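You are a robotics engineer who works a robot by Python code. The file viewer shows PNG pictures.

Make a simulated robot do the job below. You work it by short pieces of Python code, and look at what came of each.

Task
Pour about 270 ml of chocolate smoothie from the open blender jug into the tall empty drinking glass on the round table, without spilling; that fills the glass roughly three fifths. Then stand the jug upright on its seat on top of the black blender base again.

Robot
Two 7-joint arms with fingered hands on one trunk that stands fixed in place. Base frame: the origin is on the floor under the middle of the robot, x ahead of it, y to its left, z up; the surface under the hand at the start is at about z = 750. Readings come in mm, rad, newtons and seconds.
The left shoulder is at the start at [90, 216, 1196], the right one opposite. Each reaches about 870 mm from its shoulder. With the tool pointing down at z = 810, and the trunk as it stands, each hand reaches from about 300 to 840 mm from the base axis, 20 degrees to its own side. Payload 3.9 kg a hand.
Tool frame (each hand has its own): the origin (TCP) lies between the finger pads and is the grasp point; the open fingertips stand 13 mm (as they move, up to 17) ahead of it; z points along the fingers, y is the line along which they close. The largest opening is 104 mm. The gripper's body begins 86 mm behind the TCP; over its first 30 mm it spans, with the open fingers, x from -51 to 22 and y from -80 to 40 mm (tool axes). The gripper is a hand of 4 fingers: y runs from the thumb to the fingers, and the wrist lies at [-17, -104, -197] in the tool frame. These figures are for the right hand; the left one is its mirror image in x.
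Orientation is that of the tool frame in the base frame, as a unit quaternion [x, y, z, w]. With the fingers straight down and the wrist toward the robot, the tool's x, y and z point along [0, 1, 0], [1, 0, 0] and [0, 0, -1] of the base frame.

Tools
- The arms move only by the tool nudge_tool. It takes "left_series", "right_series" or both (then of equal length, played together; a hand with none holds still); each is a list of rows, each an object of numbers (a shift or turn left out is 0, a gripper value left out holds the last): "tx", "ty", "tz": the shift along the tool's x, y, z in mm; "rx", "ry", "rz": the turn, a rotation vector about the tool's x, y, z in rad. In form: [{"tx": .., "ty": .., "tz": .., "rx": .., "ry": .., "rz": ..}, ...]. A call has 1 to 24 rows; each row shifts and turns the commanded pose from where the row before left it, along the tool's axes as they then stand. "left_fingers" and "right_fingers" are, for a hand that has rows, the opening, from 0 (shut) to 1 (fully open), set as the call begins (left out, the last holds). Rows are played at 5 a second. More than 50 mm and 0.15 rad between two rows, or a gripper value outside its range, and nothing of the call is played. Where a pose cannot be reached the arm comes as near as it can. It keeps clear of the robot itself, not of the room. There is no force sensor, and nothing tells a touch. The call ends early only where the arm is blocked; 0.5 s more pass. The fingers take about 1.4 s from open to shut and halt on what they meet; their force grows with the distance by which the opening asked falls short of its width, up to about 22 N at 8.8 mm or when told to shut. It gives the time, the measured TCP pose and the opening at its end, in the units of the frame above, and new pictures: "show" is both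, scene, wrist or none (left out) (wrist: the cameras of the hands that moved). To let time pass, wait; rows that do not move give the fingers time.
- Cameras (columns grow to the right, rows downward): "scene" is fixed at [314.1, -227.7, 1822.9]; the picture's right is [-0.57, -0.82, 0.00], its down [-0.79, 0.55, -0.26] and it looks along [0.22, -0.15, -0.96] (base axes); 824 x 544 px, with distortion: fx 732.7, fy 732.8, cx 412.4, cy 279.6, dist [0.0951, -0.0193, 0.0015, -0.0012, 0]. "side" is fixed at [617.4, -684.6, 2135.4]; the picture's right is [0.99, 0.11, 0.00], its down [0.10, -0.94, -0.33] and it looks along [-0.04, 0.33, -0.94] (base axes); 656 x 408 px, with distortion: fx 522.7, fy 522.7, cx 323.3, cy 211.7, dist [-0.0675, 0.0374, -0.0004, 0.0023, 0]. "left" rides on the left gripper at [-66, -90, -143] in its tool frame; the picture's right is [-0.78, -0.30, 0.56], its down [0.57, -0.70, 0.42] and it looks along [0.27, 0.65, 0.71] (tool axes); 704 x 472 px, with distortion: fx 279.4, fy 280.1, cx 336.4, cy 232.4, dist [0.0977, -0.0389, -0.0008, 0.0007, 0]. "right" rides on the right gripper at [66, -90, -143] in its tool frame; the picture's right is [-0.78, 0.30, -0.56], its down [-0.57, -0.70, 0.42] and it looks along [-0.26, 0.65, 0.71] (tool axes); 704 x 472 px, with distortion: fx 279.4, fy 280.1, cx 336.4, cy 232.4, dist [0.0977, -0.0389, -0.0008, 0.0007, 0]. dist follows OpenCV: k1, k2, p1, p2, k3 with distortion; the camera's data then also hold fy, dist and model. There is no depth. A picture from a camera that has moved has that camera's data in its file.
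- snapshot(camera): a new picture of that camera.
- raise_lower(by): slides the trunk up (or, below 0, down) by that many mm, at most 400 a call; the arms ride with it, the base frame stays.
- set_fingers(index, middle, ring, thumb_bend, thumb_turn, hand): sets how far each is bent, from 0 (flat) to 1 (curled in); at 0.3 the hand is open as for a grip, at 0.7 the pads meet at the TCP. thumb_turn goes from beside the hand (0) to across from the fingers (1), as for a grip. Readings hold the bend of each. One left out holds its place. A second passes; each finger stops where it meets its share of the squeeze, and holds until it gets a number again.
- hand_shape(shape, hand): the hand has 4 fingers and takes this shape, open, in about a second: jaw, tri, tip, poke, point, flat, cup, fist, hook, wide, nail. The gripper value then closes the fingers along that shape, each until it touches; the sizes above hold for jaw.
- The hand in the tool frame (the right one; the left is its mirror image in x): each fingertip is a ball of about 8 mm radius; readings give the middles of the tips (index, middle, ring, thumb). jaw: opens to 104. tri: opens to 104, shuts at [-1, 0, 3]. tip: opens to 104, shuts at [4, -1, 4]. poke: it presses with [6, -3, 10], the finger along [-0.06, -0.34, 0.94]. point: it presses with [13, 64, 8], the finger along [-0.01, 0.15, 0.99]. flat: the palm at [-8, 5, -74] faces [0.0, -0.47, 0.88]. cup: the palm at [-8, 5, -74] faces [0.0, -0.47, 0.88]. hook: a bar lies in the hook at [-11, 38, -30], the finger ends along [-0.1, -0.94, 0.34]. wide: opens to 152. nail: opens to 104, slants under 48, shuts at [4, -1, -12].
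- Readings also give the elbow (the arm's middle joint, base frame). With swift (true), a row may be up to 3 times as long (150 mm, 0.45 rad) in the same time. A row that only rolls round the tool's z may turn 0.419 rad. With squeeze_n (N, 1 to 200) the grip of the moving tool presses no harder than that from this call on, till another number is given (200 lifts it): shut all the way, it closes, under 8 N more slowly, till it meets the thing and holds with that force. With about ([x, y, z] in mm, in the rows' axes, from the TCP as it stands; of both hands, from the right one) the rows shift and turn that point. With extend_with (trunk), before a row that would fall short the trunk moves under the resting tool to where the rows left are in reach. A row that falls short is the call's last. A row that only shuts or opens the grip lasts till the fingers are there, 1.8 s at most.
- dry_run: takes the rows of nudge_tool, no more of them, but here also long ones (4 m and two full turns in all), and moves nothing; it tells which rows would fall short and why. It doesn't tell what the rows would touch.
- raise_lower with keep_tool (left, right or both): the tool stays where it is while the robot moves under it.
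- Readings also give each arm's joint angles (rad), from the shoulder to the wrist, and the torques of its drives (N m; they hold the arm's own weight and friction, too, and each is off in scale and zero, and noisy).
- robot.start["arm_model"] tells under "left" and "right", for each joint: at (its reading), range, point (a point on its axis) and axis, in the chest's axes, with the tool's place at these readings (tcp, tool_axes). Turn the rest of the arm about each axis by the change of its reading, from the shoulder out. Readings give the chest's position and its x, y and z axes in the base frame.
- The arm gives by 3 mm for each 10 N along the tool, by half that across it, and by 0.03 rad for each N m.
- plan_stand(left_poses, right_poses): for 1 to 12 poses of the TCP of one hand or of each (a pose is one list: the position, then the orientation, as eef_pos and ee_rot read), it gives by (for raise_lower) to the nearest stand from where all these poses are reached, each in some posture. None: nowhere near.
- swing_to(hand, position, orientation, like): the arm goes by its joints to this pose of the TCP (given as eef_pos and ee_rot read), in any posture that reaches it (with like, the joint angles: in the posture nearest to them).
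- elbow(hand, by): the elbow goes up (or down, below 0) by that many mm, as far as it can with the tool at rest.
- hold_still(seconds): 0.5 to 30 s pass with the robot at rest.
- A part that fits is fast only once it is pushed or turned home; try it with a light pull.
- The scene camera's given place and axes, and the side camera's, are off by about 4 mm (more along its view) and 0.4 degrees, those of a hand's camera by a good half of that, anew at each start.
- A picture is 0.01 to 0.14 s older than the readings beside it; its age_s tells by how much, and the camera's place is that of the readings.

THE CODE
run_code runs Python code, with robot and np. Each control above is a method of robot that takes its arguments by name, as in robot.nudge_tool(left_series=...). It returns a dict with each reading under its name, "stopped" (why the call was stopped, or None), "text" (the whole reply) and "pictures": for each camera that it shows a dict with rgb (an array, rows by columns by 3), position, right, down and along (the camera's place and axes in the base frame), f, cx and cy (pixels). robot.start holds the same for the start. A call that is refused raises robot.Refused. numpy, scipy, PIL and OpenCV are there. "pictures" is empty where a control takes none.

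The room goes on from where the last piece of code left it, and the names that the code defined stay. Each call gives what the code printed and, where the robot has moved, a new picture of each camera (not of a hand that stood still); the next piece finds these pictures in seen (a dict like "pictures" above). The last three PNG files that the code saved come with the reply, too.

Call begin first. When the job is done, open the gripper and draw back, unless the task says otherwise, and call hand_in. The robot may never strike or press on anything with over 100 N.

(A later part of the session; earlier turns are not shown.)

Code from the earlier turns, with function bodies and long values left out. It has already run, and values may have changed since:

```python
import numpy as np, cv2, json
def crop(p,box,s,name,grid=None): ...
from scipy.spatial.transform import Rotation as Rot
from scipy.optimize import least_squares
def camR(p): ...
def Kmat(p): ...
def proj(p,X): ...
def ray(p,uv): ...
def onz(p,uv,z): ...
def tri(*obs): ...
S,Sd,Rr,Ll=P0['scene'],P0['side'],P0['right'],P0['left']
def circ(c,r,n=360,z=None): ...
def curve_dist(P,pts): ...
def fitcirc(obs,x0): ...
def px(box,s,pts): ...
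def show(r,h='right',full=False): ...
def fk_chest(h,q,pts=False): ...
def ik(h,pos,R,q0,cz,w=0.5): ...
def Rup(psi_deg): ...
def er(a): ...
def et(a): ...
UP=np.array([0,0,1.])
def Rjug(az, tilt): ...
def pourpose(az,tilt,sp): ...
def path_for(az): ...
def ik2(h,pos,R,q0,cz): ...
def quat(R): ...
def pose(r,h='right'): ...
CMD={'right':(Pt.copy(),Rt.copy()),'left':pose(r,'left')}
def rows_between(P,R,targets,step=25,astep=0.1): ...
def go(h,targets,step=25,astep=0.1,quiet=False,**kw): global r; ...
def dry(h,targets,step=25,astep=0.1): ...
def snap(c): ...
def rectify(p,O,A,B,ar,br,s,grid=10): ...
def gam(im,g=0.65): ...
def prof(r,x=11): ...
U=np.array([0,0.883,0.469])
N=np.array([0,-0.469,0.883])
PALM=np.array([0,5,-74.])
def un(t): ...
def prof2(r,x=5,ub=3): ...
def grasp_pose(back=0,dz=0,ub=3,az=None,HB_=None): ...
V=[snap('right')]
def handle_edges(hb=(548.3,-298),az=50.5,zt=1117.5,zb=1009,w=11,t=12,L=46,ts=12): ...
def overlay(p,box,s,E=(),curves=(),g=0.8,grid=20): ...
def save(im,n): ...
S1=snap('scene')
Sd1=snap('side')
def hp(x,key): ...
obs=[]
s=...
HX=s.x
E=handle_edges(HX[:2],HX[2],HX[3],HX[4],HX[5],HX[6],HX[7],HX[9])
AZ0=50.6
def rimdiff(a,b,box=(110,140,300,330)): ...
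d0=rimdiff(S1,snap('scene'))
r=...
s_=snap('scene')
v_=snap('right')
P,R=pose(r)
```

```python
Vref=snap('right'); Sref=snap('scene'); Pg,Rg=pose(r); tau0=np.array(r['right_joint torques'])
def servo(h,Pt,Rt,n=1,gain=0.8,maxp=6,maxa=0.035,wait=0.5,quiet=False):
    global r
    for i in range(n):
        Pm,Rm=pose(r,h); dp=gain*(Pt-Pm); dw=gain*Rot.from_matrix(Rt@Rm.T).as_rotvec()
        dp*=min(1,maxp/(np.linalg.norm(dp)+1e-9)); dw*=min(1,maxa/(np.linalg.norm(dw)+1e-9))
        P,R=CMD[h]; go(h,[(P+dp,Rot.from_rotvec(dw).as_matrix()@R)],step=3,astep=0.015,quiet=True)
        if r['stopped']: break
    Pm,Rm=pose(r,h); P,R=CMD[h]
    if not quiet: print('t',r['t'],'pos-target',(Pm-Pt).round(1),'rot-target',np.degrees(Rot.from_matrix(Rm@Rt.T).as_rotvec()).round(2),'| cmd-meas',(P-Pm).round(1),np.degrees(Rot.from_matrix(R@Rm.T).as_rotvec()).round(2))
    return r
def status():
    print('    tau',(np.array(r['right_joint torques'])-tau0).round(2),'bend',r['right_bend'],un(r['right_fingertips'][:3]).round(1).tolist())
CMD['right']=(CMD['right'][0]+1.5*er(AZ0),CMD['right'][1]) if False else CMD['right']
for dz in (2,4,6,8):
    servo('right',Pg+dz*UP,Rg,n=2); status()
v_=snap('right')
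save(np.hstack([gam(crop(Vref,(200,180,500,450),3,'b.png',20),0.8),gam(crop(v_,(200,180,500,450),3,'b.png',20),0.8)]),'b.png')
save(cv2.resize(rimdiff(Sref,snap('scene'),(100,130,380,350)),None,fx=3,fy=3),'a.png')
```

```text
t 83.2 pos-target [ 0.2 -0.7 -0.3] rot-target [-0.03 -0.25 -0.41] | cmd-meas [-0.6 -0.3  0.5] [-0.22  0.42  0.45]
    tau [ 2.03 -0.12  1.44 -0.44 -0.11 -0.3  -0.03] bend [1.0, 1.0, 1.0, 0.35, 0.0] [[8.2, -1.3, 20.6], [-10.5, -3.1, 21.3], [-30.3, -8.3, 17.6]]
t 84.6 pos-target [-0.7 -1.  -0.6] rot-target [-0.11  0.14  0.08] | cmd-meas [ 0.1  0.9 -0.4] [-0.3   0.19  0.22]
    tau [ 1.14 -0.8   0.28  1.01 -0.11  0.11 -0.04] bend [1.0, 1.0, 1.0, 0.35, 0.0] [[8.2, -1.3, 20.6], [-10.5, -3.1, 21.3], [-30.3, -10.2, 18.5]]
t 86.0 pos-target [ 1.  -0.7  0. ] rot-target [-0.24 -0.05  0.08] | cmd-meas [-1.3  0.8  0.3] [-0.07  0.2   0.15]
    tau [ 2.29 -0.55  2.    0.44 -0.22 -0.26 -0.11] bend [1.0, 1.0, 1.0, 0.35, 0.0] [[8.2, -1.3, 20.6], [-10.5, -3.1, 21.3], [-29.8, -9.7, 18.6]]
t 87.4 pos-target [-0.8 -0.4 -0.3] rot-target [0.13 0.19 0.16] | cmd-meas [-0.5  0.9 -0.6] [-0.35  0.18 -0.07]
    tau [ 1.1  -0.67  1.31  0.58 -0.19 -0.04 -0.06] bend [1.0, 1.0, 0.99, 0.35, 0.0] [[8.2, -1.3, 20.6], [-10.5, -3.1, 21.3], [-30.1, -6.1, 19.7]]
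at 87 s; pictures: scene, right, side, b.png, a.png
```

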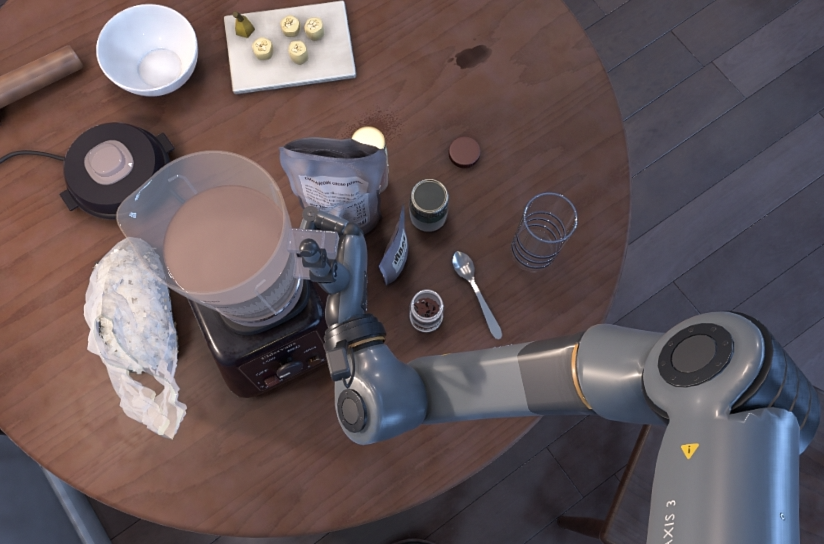

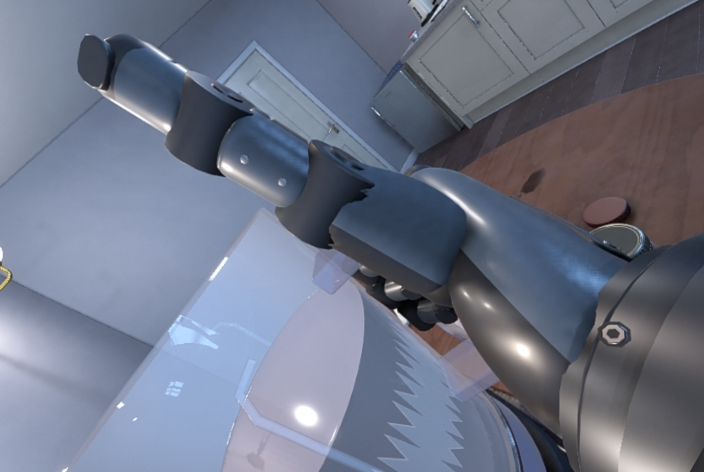

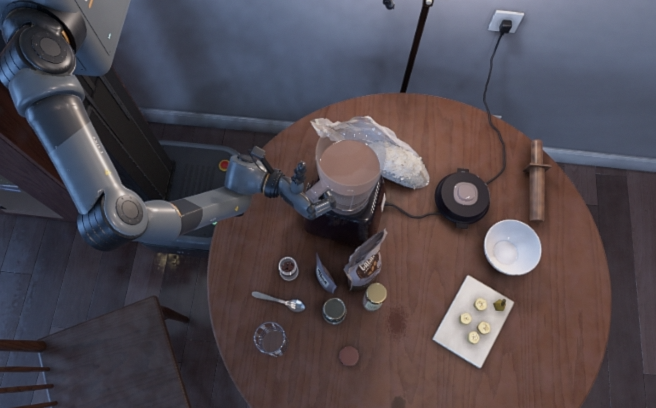

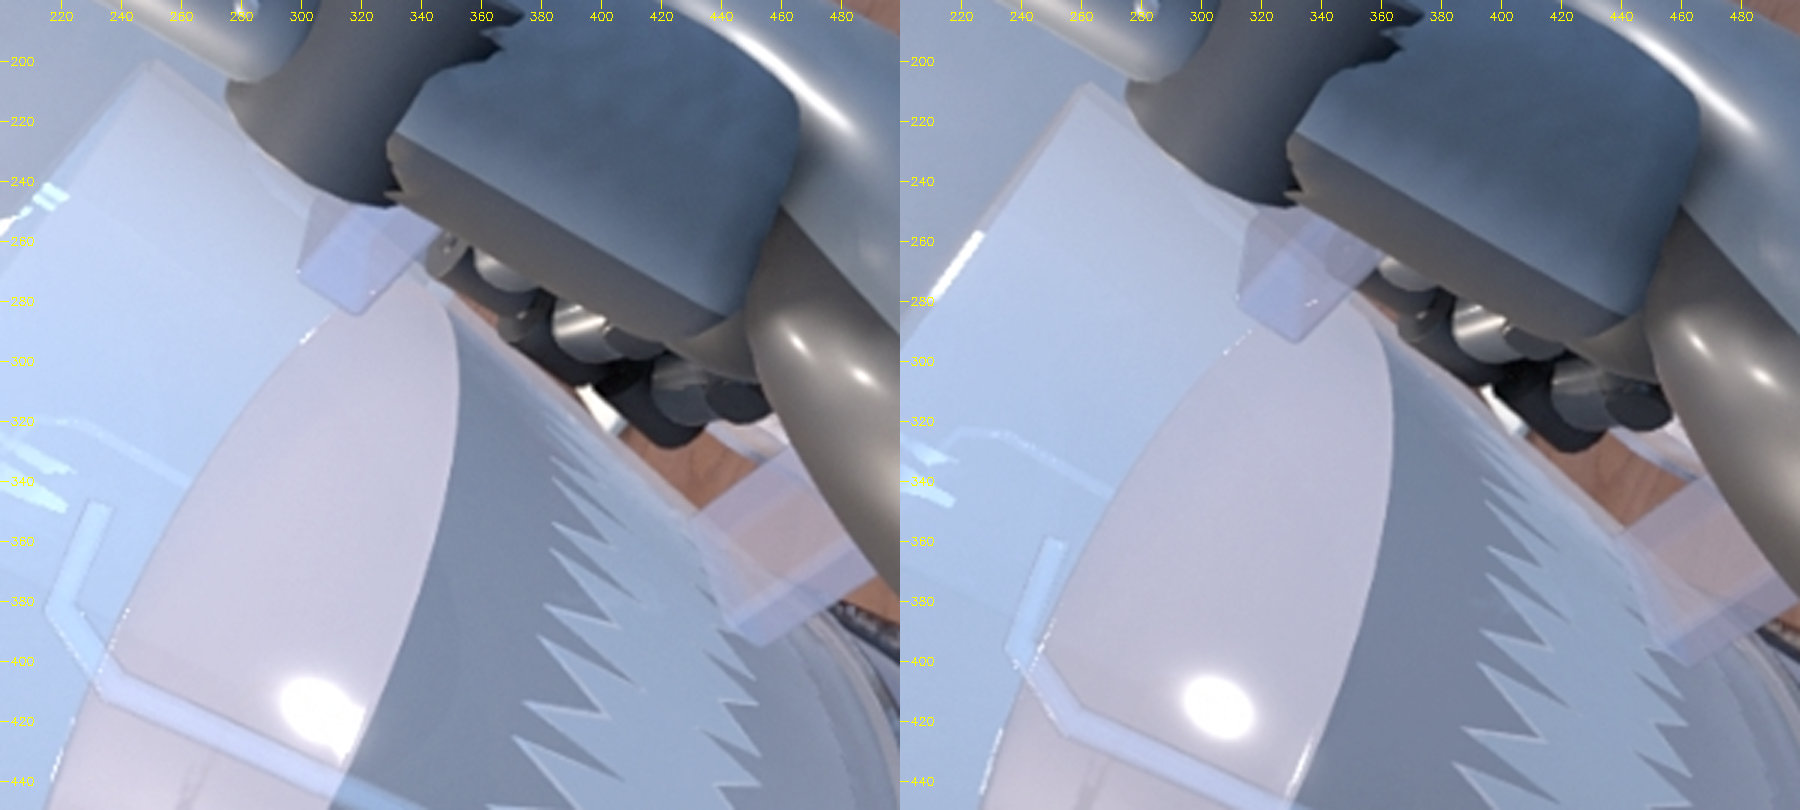

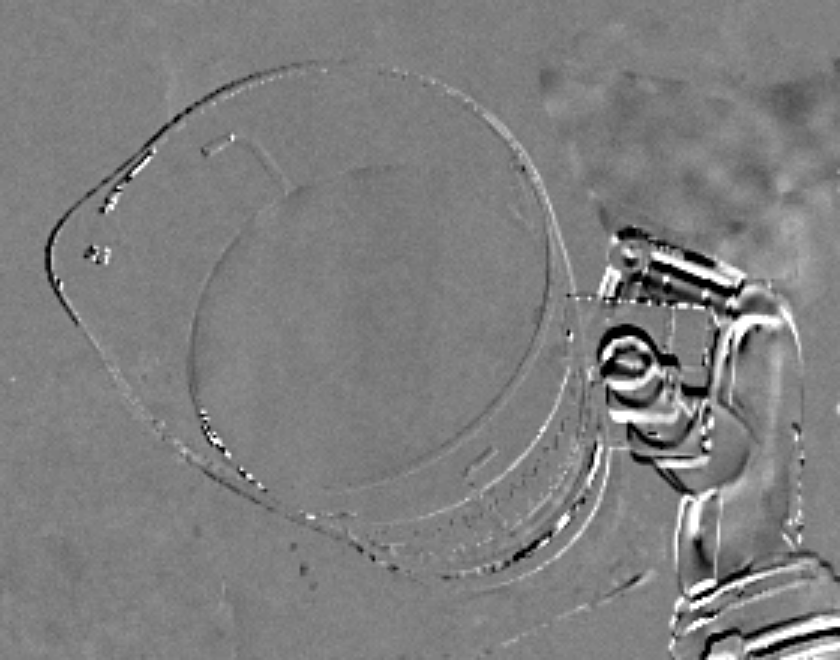

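```python
Vref=snap('right')
for dz in (10,12,14,16):
    servo('right',Pg+dz*UP,Rg,n=2); status()
v_=snap('right')
save(np.hstack([gam(crop(Vref,(200,180,500,450),3,'b.png',20),0.8),gam(crop(v_,(200,180,500,450),3,'b.png',20),0.8)]),'b.png')
save(cv2.resize(rimdiff(Sref,snap('scene'),(100,130,380,350)),None,fx=3,fy=3),'a.png')
```

```text
t 88.8 pos-target [-1.4  0.2 -1.3] rot-target [-0.13 -0.19 -0.  ] | cmd-meas [0.4 0.8 1.6] [-0.32  0.38 -0.04]
    tau [ 4.15  0.58  3.06  0.41 -0.52 -0.59 -0.04] bend [1.0, 1.0, 0.99, 0.35, 0.0] [[8.2, -1.3, 20.6], [-10.5, -3.1, 21.3], [-29.5, -5.9, 18.5]]
t 89.9 pos-target [ 2.8  1.1 -0.9] rot-target [ 0.14 -0.3  -0.08] | cmd-meas [-4.3  0.2  3. ] [-0.28  0.89  0.03]
    tau [ 5.57  1.78  4.56  0.8  -1.04 -1.52  0.06] bend [1.0, 1.0, 1.0, 0.35, 0.0] [[8.0, -2.0, 19.4], [-10.5, -3.1, 21.3], [-30.1, -9.0, 17.4]]
t 91.5 pos-target [ 1.9  0.1 -0.6] rot-target [ 0.17 -0.05  0.33] | cmd-meas [-4.5 -1.1  3.9] [-0.36  0.89 -0.13]
    tau [ 7.26  3.32  5.36  0.6  -1.09 -2.12  0.26] bend [1.0, 1.0, 1.0, 0.35, 0.0] [[8.0, -0.4, 20.2], [-10.5, -3.1, 21.3], [-30.7, -7.8, 19.1]]
t 92.6 pos-target [ 0.4  0.7 -0.7] rot-target [-0.03  0.16 -0.16] | cmd-meas [-4.5 -2.5  4.7] [-0.29  0.39  0.3 ]
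    tau [ 7.68  4.22  6.65 -0.23 -1.2  -3.1   0.37] bend [1.0, 1.0, 1.0, 0.35, 0.0] [[7.2, -0.8, 20.9], [-10.5, -3.1, 21.3], [-29.9, -6.0, 17.9]]
at 93 s; pictures: scene, right, left, side, b.png, a.png
```

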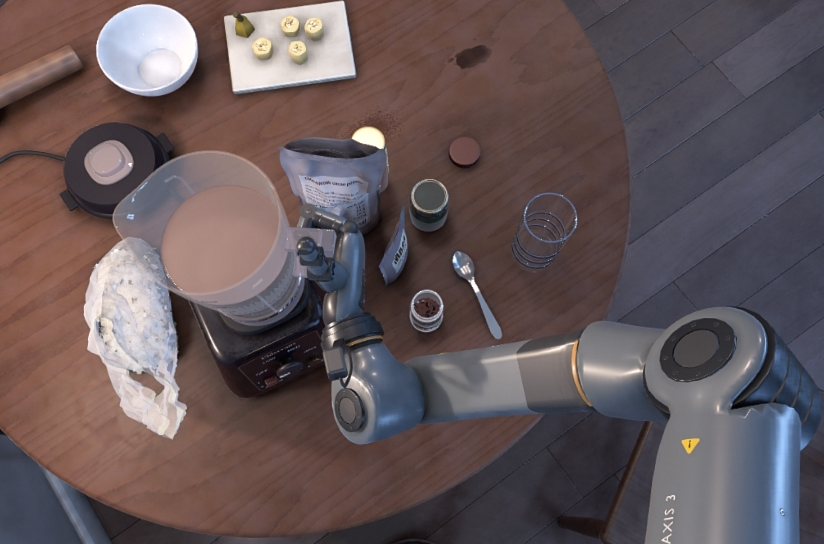

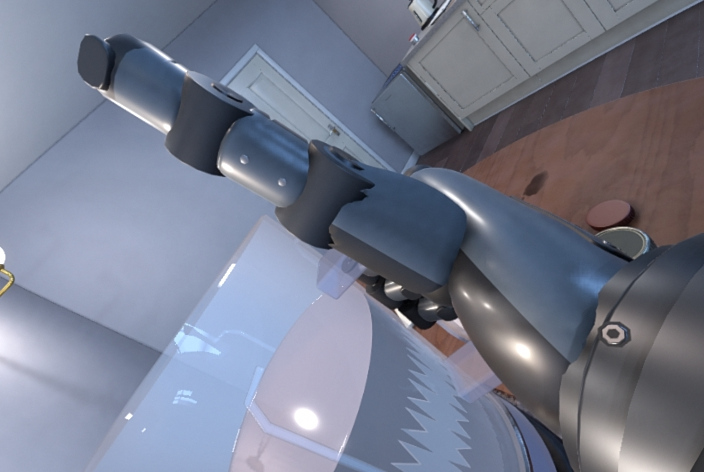

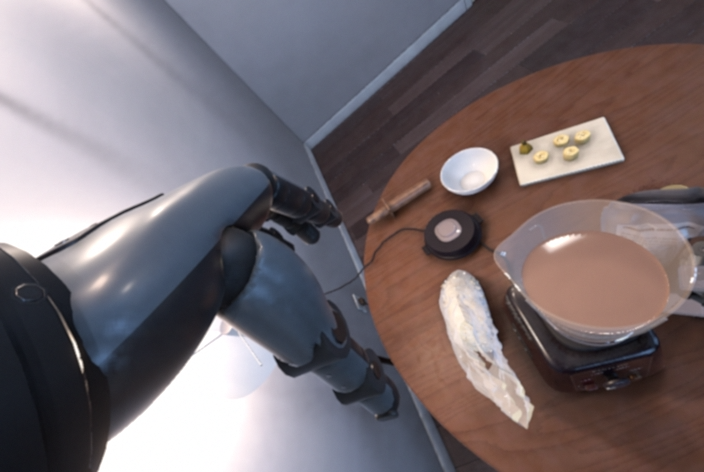

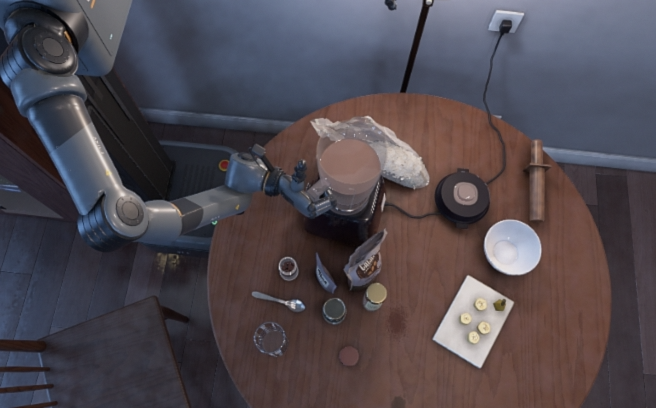

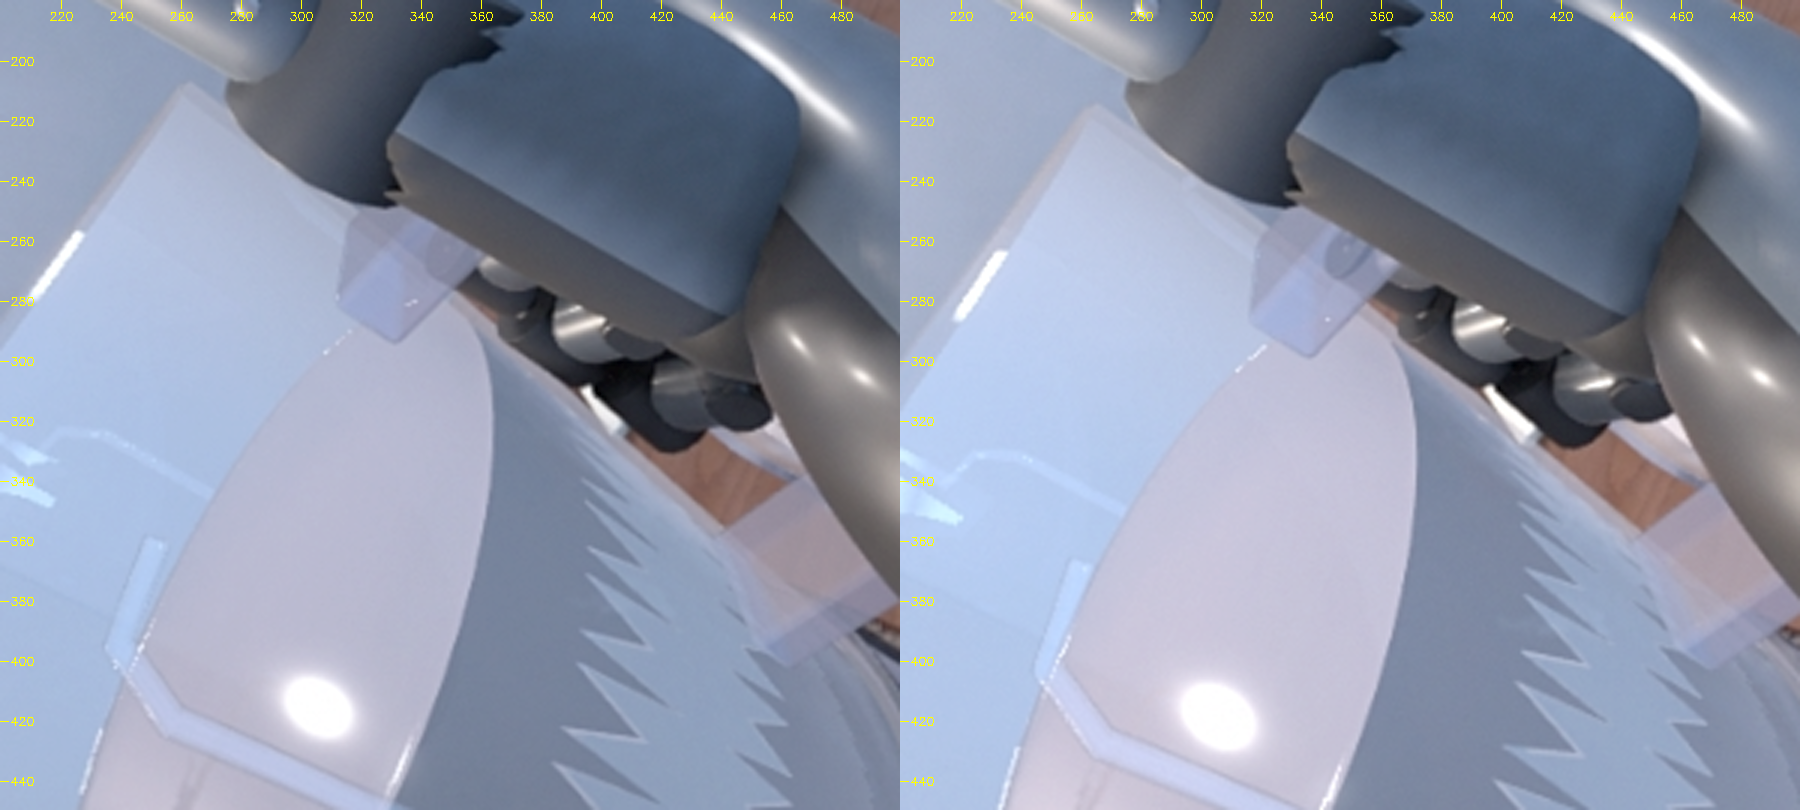

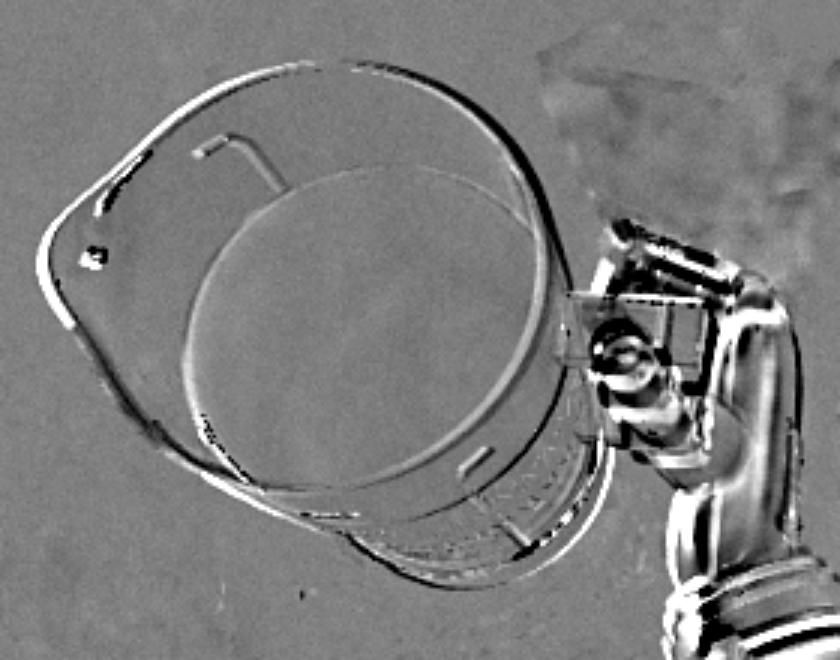

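```python
Vref=snap('right')
for dz in (19,22,26,30):
    servo('right',Pg+dz*UP,Rg,n=2); status()
v_=snap('right')
save(np.hstack([gam(crop(Vref,(200,180,500,450),3,'b.png',20),0.8),gam(crop(v_,(200,180,500,450),3,'b.png',20),0.8)]),'b.png')
s_=snap('scene')
save(gam(crop(s_,(90,130,390,380),4,'a.png',20),0.8),'a.png')
```

```text
t 93.9 pos-target [ 1.1  3.1 -2.6] rot-target [ 0.21 -0.21  0.33] | cmd-meas [-6.8 -5.6  9. ] [-0.67  0.79 -0.21]
    tau [ 9.27  7.31  7.98 -0.06 -1.26 -4.23  0.53] bend [1.0, 1.0, 1.0, 0.35, 0.0] [[7.8, -1.2, 19.8], [-10.5, -3.1, 21.3], [-28.9, -6.7, 16.8]]
t 95.4 pos-target [ 0.6 -0.4  1.3] rot-target [ 0.19 -0.13 -0.16] | cmd-meas [-6.9 -4.6  8.7] [-0.71  0.97  0.29]
    tau [ 9.05  8.37  8.25 -1.23 -1.08 -4.57  0.44] bend [1.0, 1.0, 1.0, 0.35, 0.0] [[8.1, -1.4, 19.6], [-10.5, -3.1, 21.3], [-29.5, -7.3, 17.4]]
t 96.8 pos-target [0.  2.7 0. ] rot-target [-0.08 -0.02 -0.08] | cmd-meas [-7.1 -7.4  8.8] [-0.66  1.01  0.13]
    tau [ 9.91  9.32  8.82 -0.68 -1.12 -4.86  0.53] bend [1.0, 1.0, 0.99, 0.35, 0.0] [[8.4, -0.6, 21.2], [-10.6, -2.5, 22.3], [-29.8, -6.0, 17.8]]
t 98.6 pos-target [-4.4 -3.8  3.1] rot-target [ 0.    0.   -0.16] | cmd-meas [-3.  -2.3  5.8] [-0.68  1.01  0.4 ]
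    tau [ 7.51  5.17  6.53  0.22 -1.03 -2.93  0.15] bend [1.0, 1.0, 1.0, 0.35, 0.0] [[7.5, -2.7, 19.3], [-10.6, -2.5, 22.3], [-30.3, -8.0, 19.0]]
at 99 s; pictures: scene, right, side, b.png, a.png
```

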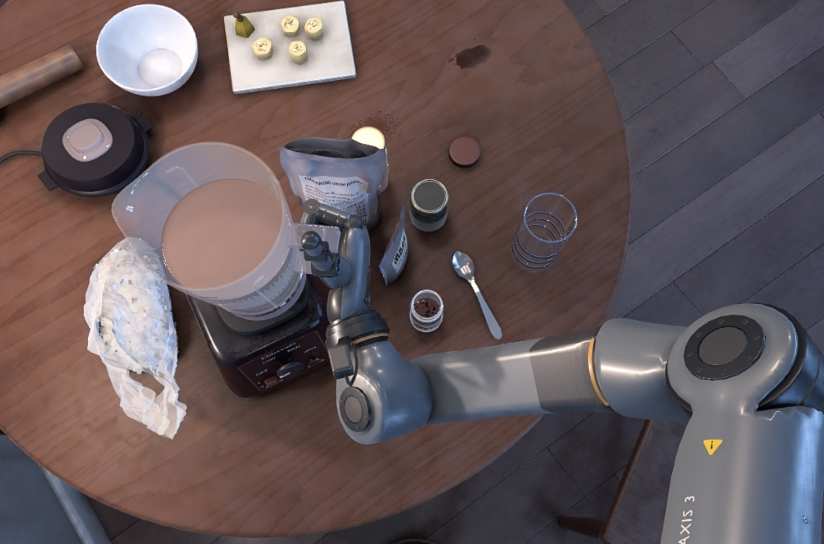

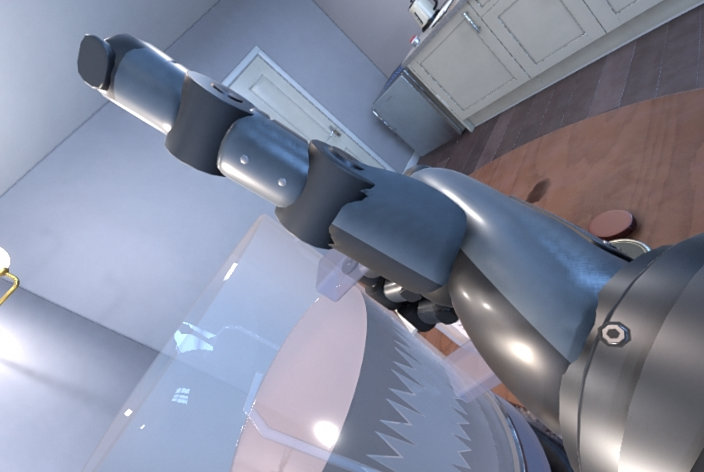

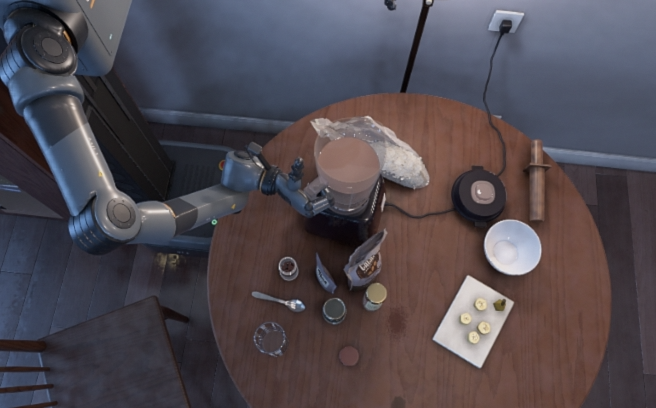

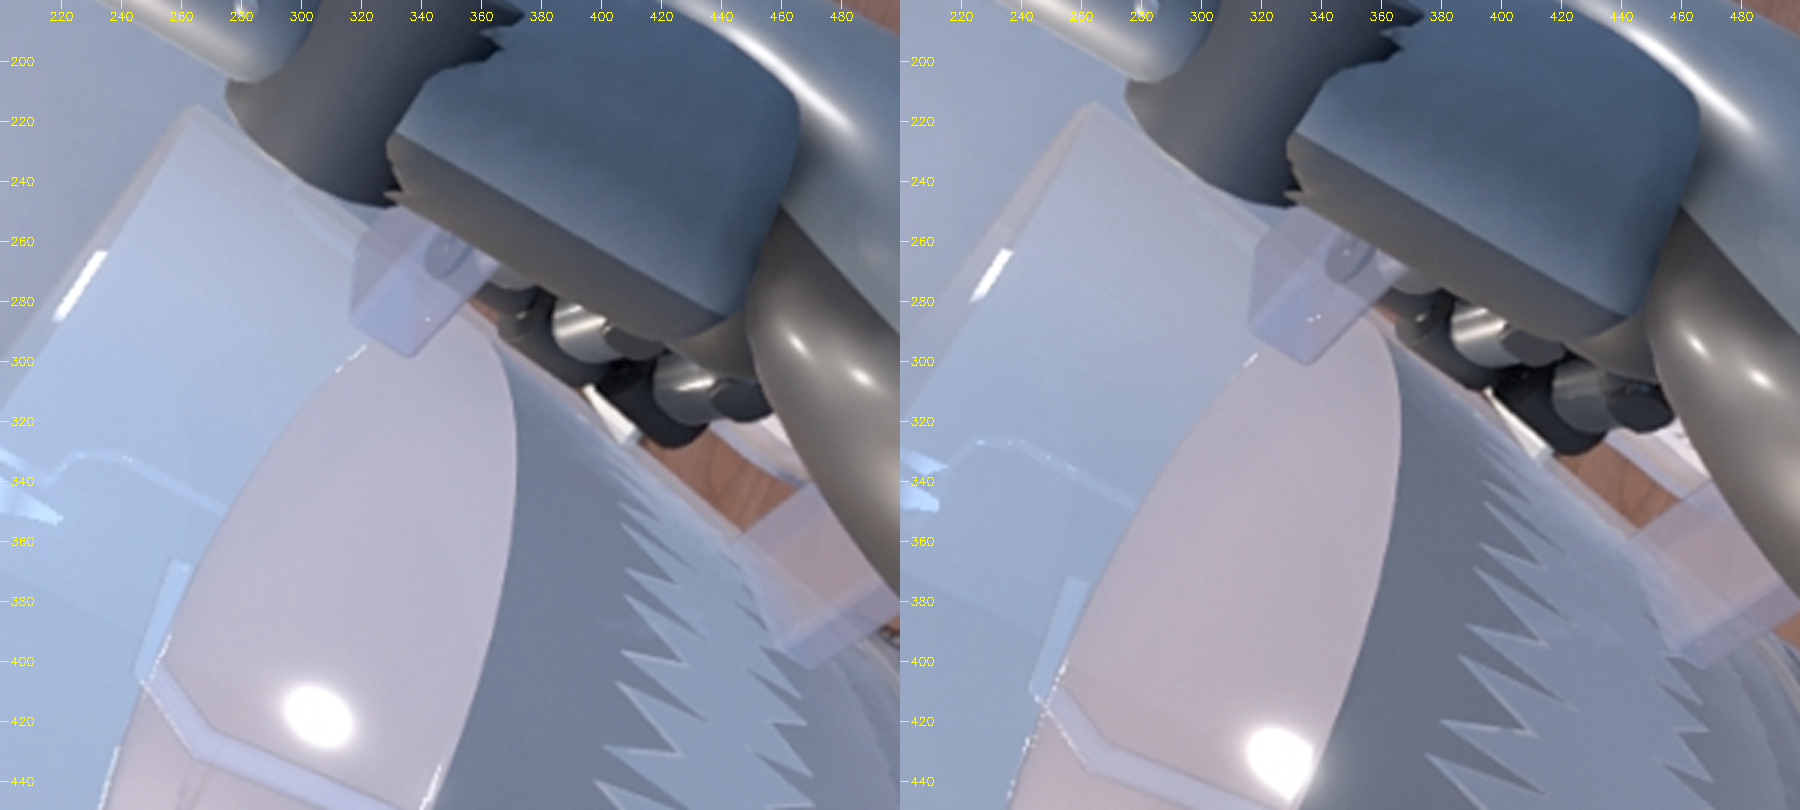

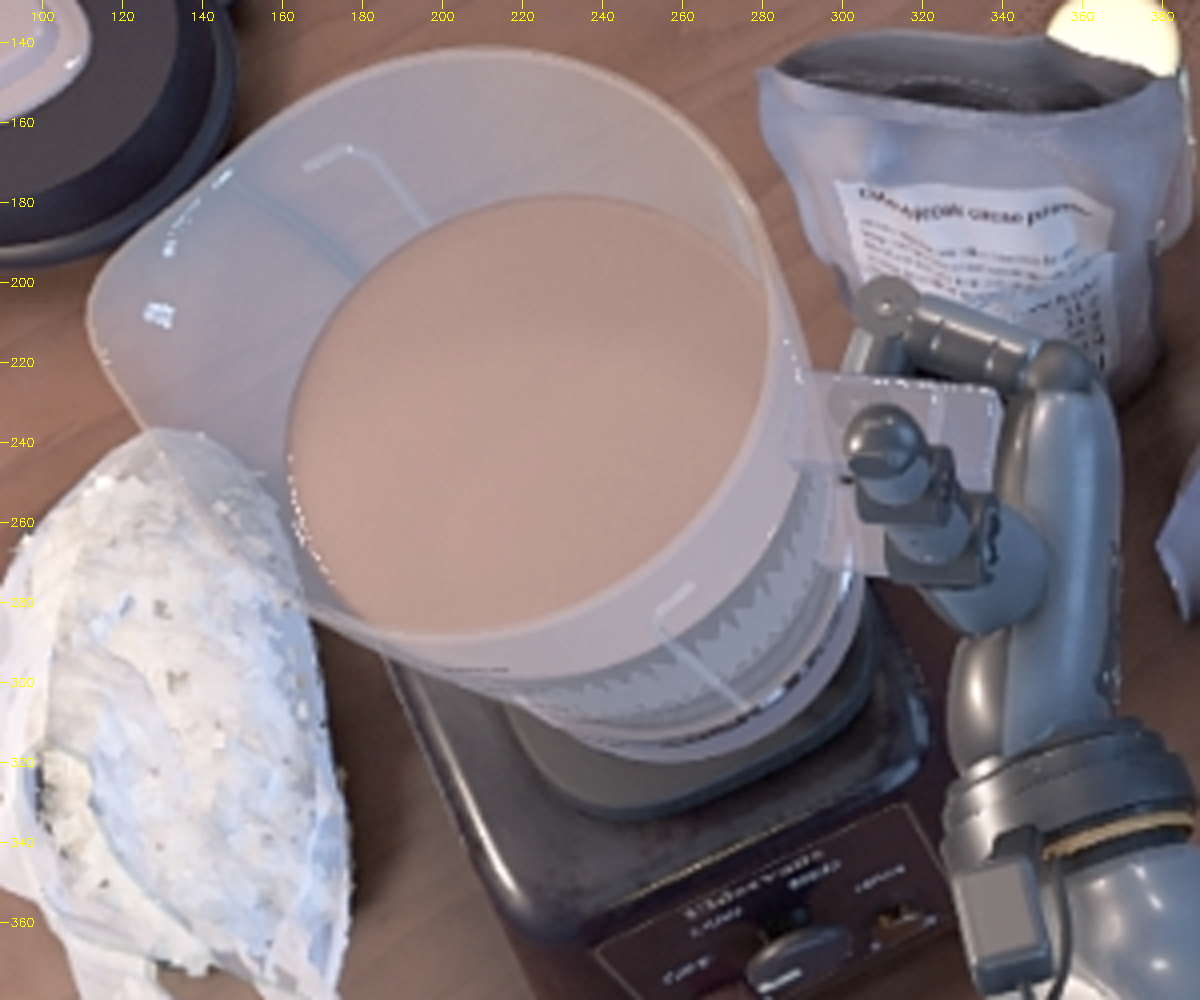

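```python
sN=snap('scene'); dN=snap('side'); lN=snap('left')
save(np.hstack([gam(crop(S1,(0,80,220,250),4,'a.png',20),0.7),gam(crop(sN,(0,80,220,250),4,'a.png',20),0.7)]),'a.png')
save(np.hstack([gam(crop(Sd1,(360,130,550,260),5,'b.png',20),0.7),gam(crop(dN,(360,130,550,260),5,'b.png',20),0.7)]),'b.png')
save(np.hstack([gam(crop(seen['left'] if 'left' in seen else lN,(370,130,600,330),4,'c.png',20),0.7),gam(crop(lN,(370,130,600,330),4,'c.png',20),0.7)]),'c.png')
print(list(seen.keys()))
```

```text
['scene', 'right', 'left', 'side']
at 99 s; pictures: a.png, b.png, c.png
```

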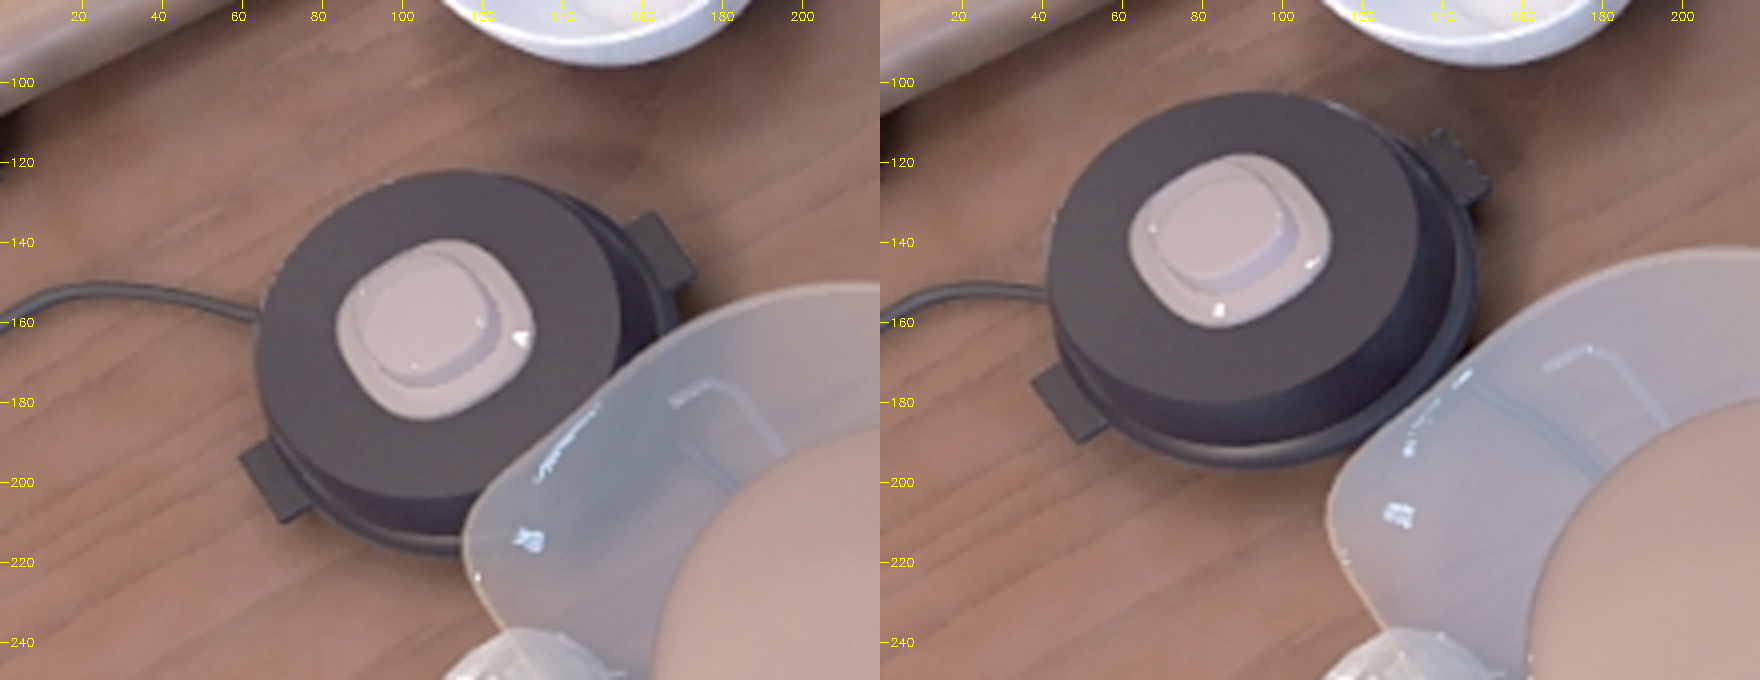

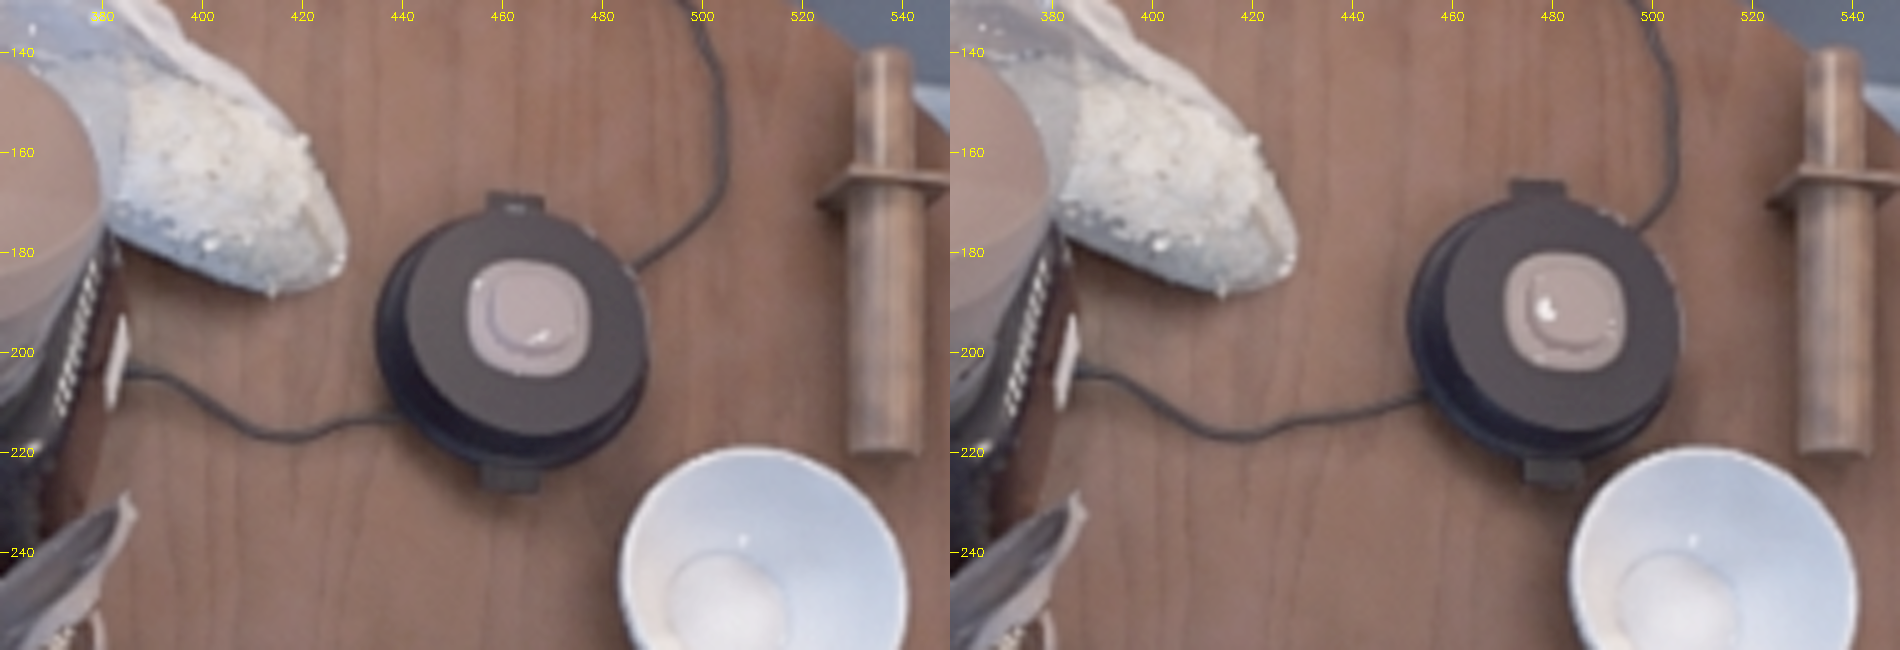

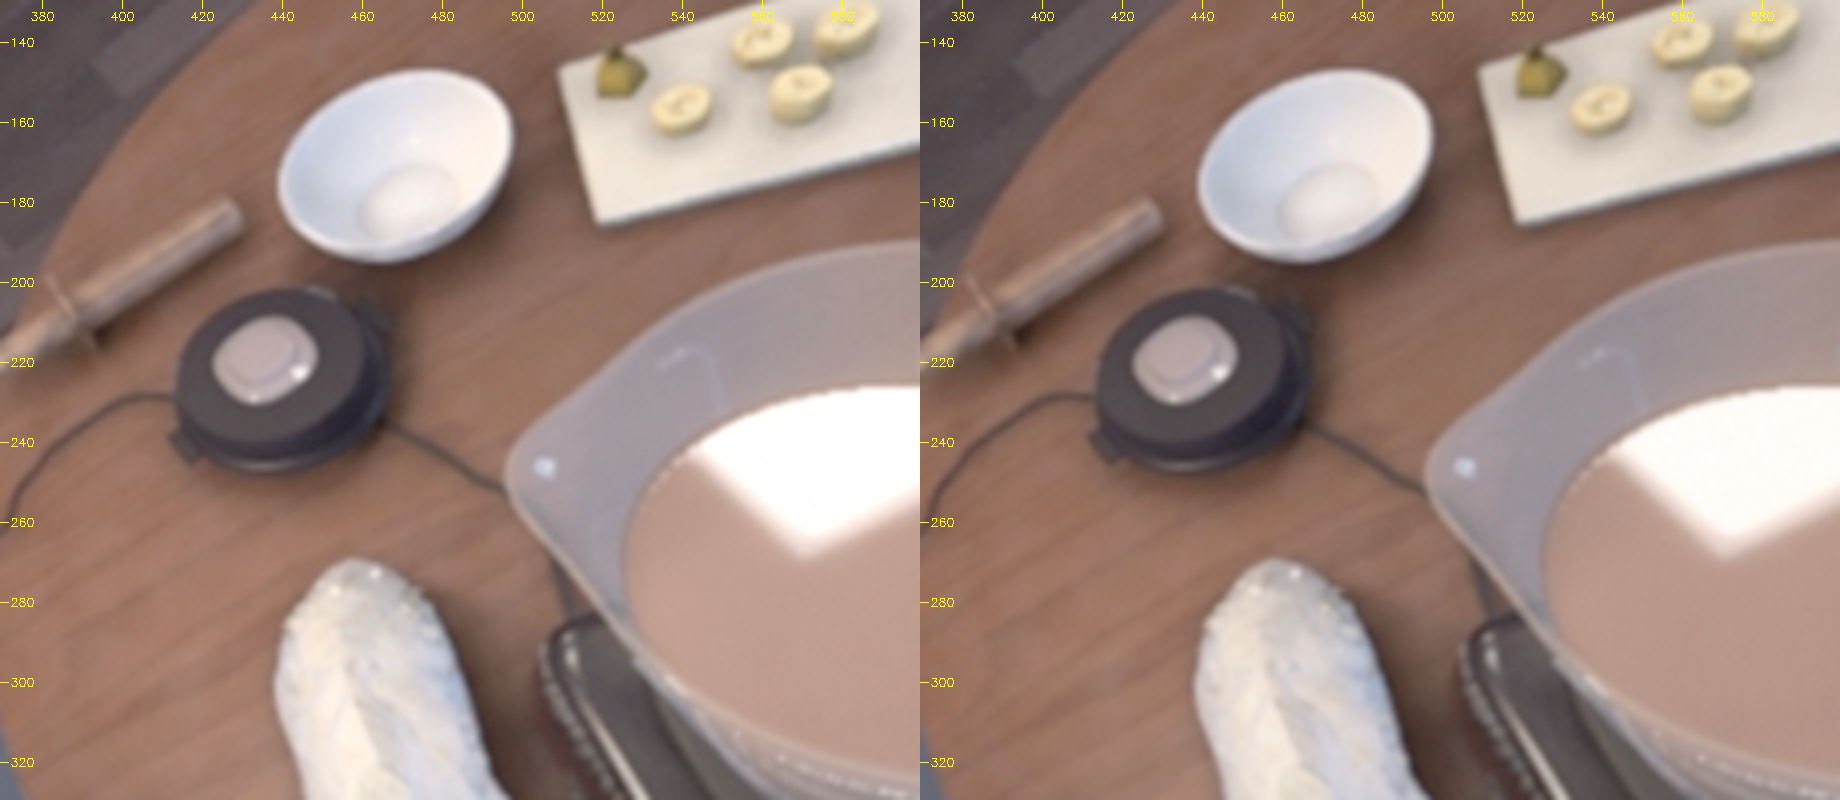

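```python
f=lambda box,s,x,y: px(box,s,[(x,y)])[0]
print('knob before',tri((S1,f((0,80),4,423,314)),(Sd1,f((360,130),5,536,316))))
print('knob now   ',tri((sN,f((0,80),4,1220-880,228)),(dN,f((360,130),5,1573-950,308)),(lN,f((370,130),4,1183-920,352))))
for nm,a,b in (('tabA before',(S1,f((0,80),4,241,460)),(Sd1,f((360,130),5,543,196))),('tabA now',(sN,f((0,80),4,1033-880,382)),(dN,f((360,130),5,1563-950,182))),
               ('tabB before',(S1,f((0,80),4,652,212)),(Sd1,f((360,130),5,538,491))),('tabB now',(sN,f((0,80),4,1442-880,128)),(dN,f((360,130),5,1582-950,485)))):
    print(nm,tri(a,b))
r=robot.hold_still(seconds=3); show(r,full=True); status()
s2=snap('scene'); d2=snap('side')
def fulldiff(a,b,k=4):
    A=cv2.GaussianBlur(cv2.cvtColor(a['rgb'],cv2.COLOR_RGB2GRAY).astype(np.float32),(0,0),0.7);B=cv2.GaussianBlur(cv2.cvtColor(b['rgb'],cv2.COLOR_RGB2GRAY).astype(np.float32),(0,0),0.7)
    B*=np.median(A/np.maximum(B,1)); return np.clip(128+k*(B-A),0,255).astype(np.uint8)
save(np.hstack([fulldiff(sN,s2),fulldiff(S1,s2)]),'a.png')
save(np.hstack([fulldiff(dN,d2),fulldiff(Sd1,d2)]),'b.png')
```

```text
knob before (array([ 951.148, -124.378,  811.969]), [1.0, 1.0])
knob now    (array([ 991.034, -122.543,  826.936]), [5.3, 2.7, 5.3])
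tabA before (array([962.473, -35.322, 773.233]), [1.0, 1.0])
tabA now (array([999.731, -27.085, 785.147]), [0.1, 0.1])
tabB before (array([ 963.059, -212.373,  775.462]), [0.8, 0.8])
tabB now (array([1015.71 , -202.101,  771.583]), [0.6, 0.6])
t 101.6 stopped None right pos [614.4, -269.6, 1114.9] rot [0.692, 0.14, 0.694, -0.139] w 90.6
   bend [1.0, 1.0, 1.0, 0.35, 0.0] tips [[7.5, -6.5, -58.2], [-10.6, -7.7, -55.5], [-30.7, -10.1, -60.2], [107.1, -29.1, -79.8]]
   q [0.764, 1.168, -1.656, 1.71, -0.784, -1.323, -2.281] tau [19.1, 13.11, 11.49, 0.92, -1.38, -3.58, 0.11] elbow [227.6, -459.8, 1318.3] chest [3.5, -0.5, 1397.7]
    tau [ 6.9   5.26  6.32 -0.04 -0.87 -2.92  0.23] bend [1.0, 1.0, 1.0, 0.35, 0.0] [[7.5, -2.7, 19.3], [-10.6, -2.5, 22.3], [-30.7, -6.9, 19.3]]
at 102 s; pictures: scene, side, a.png, b.png
```

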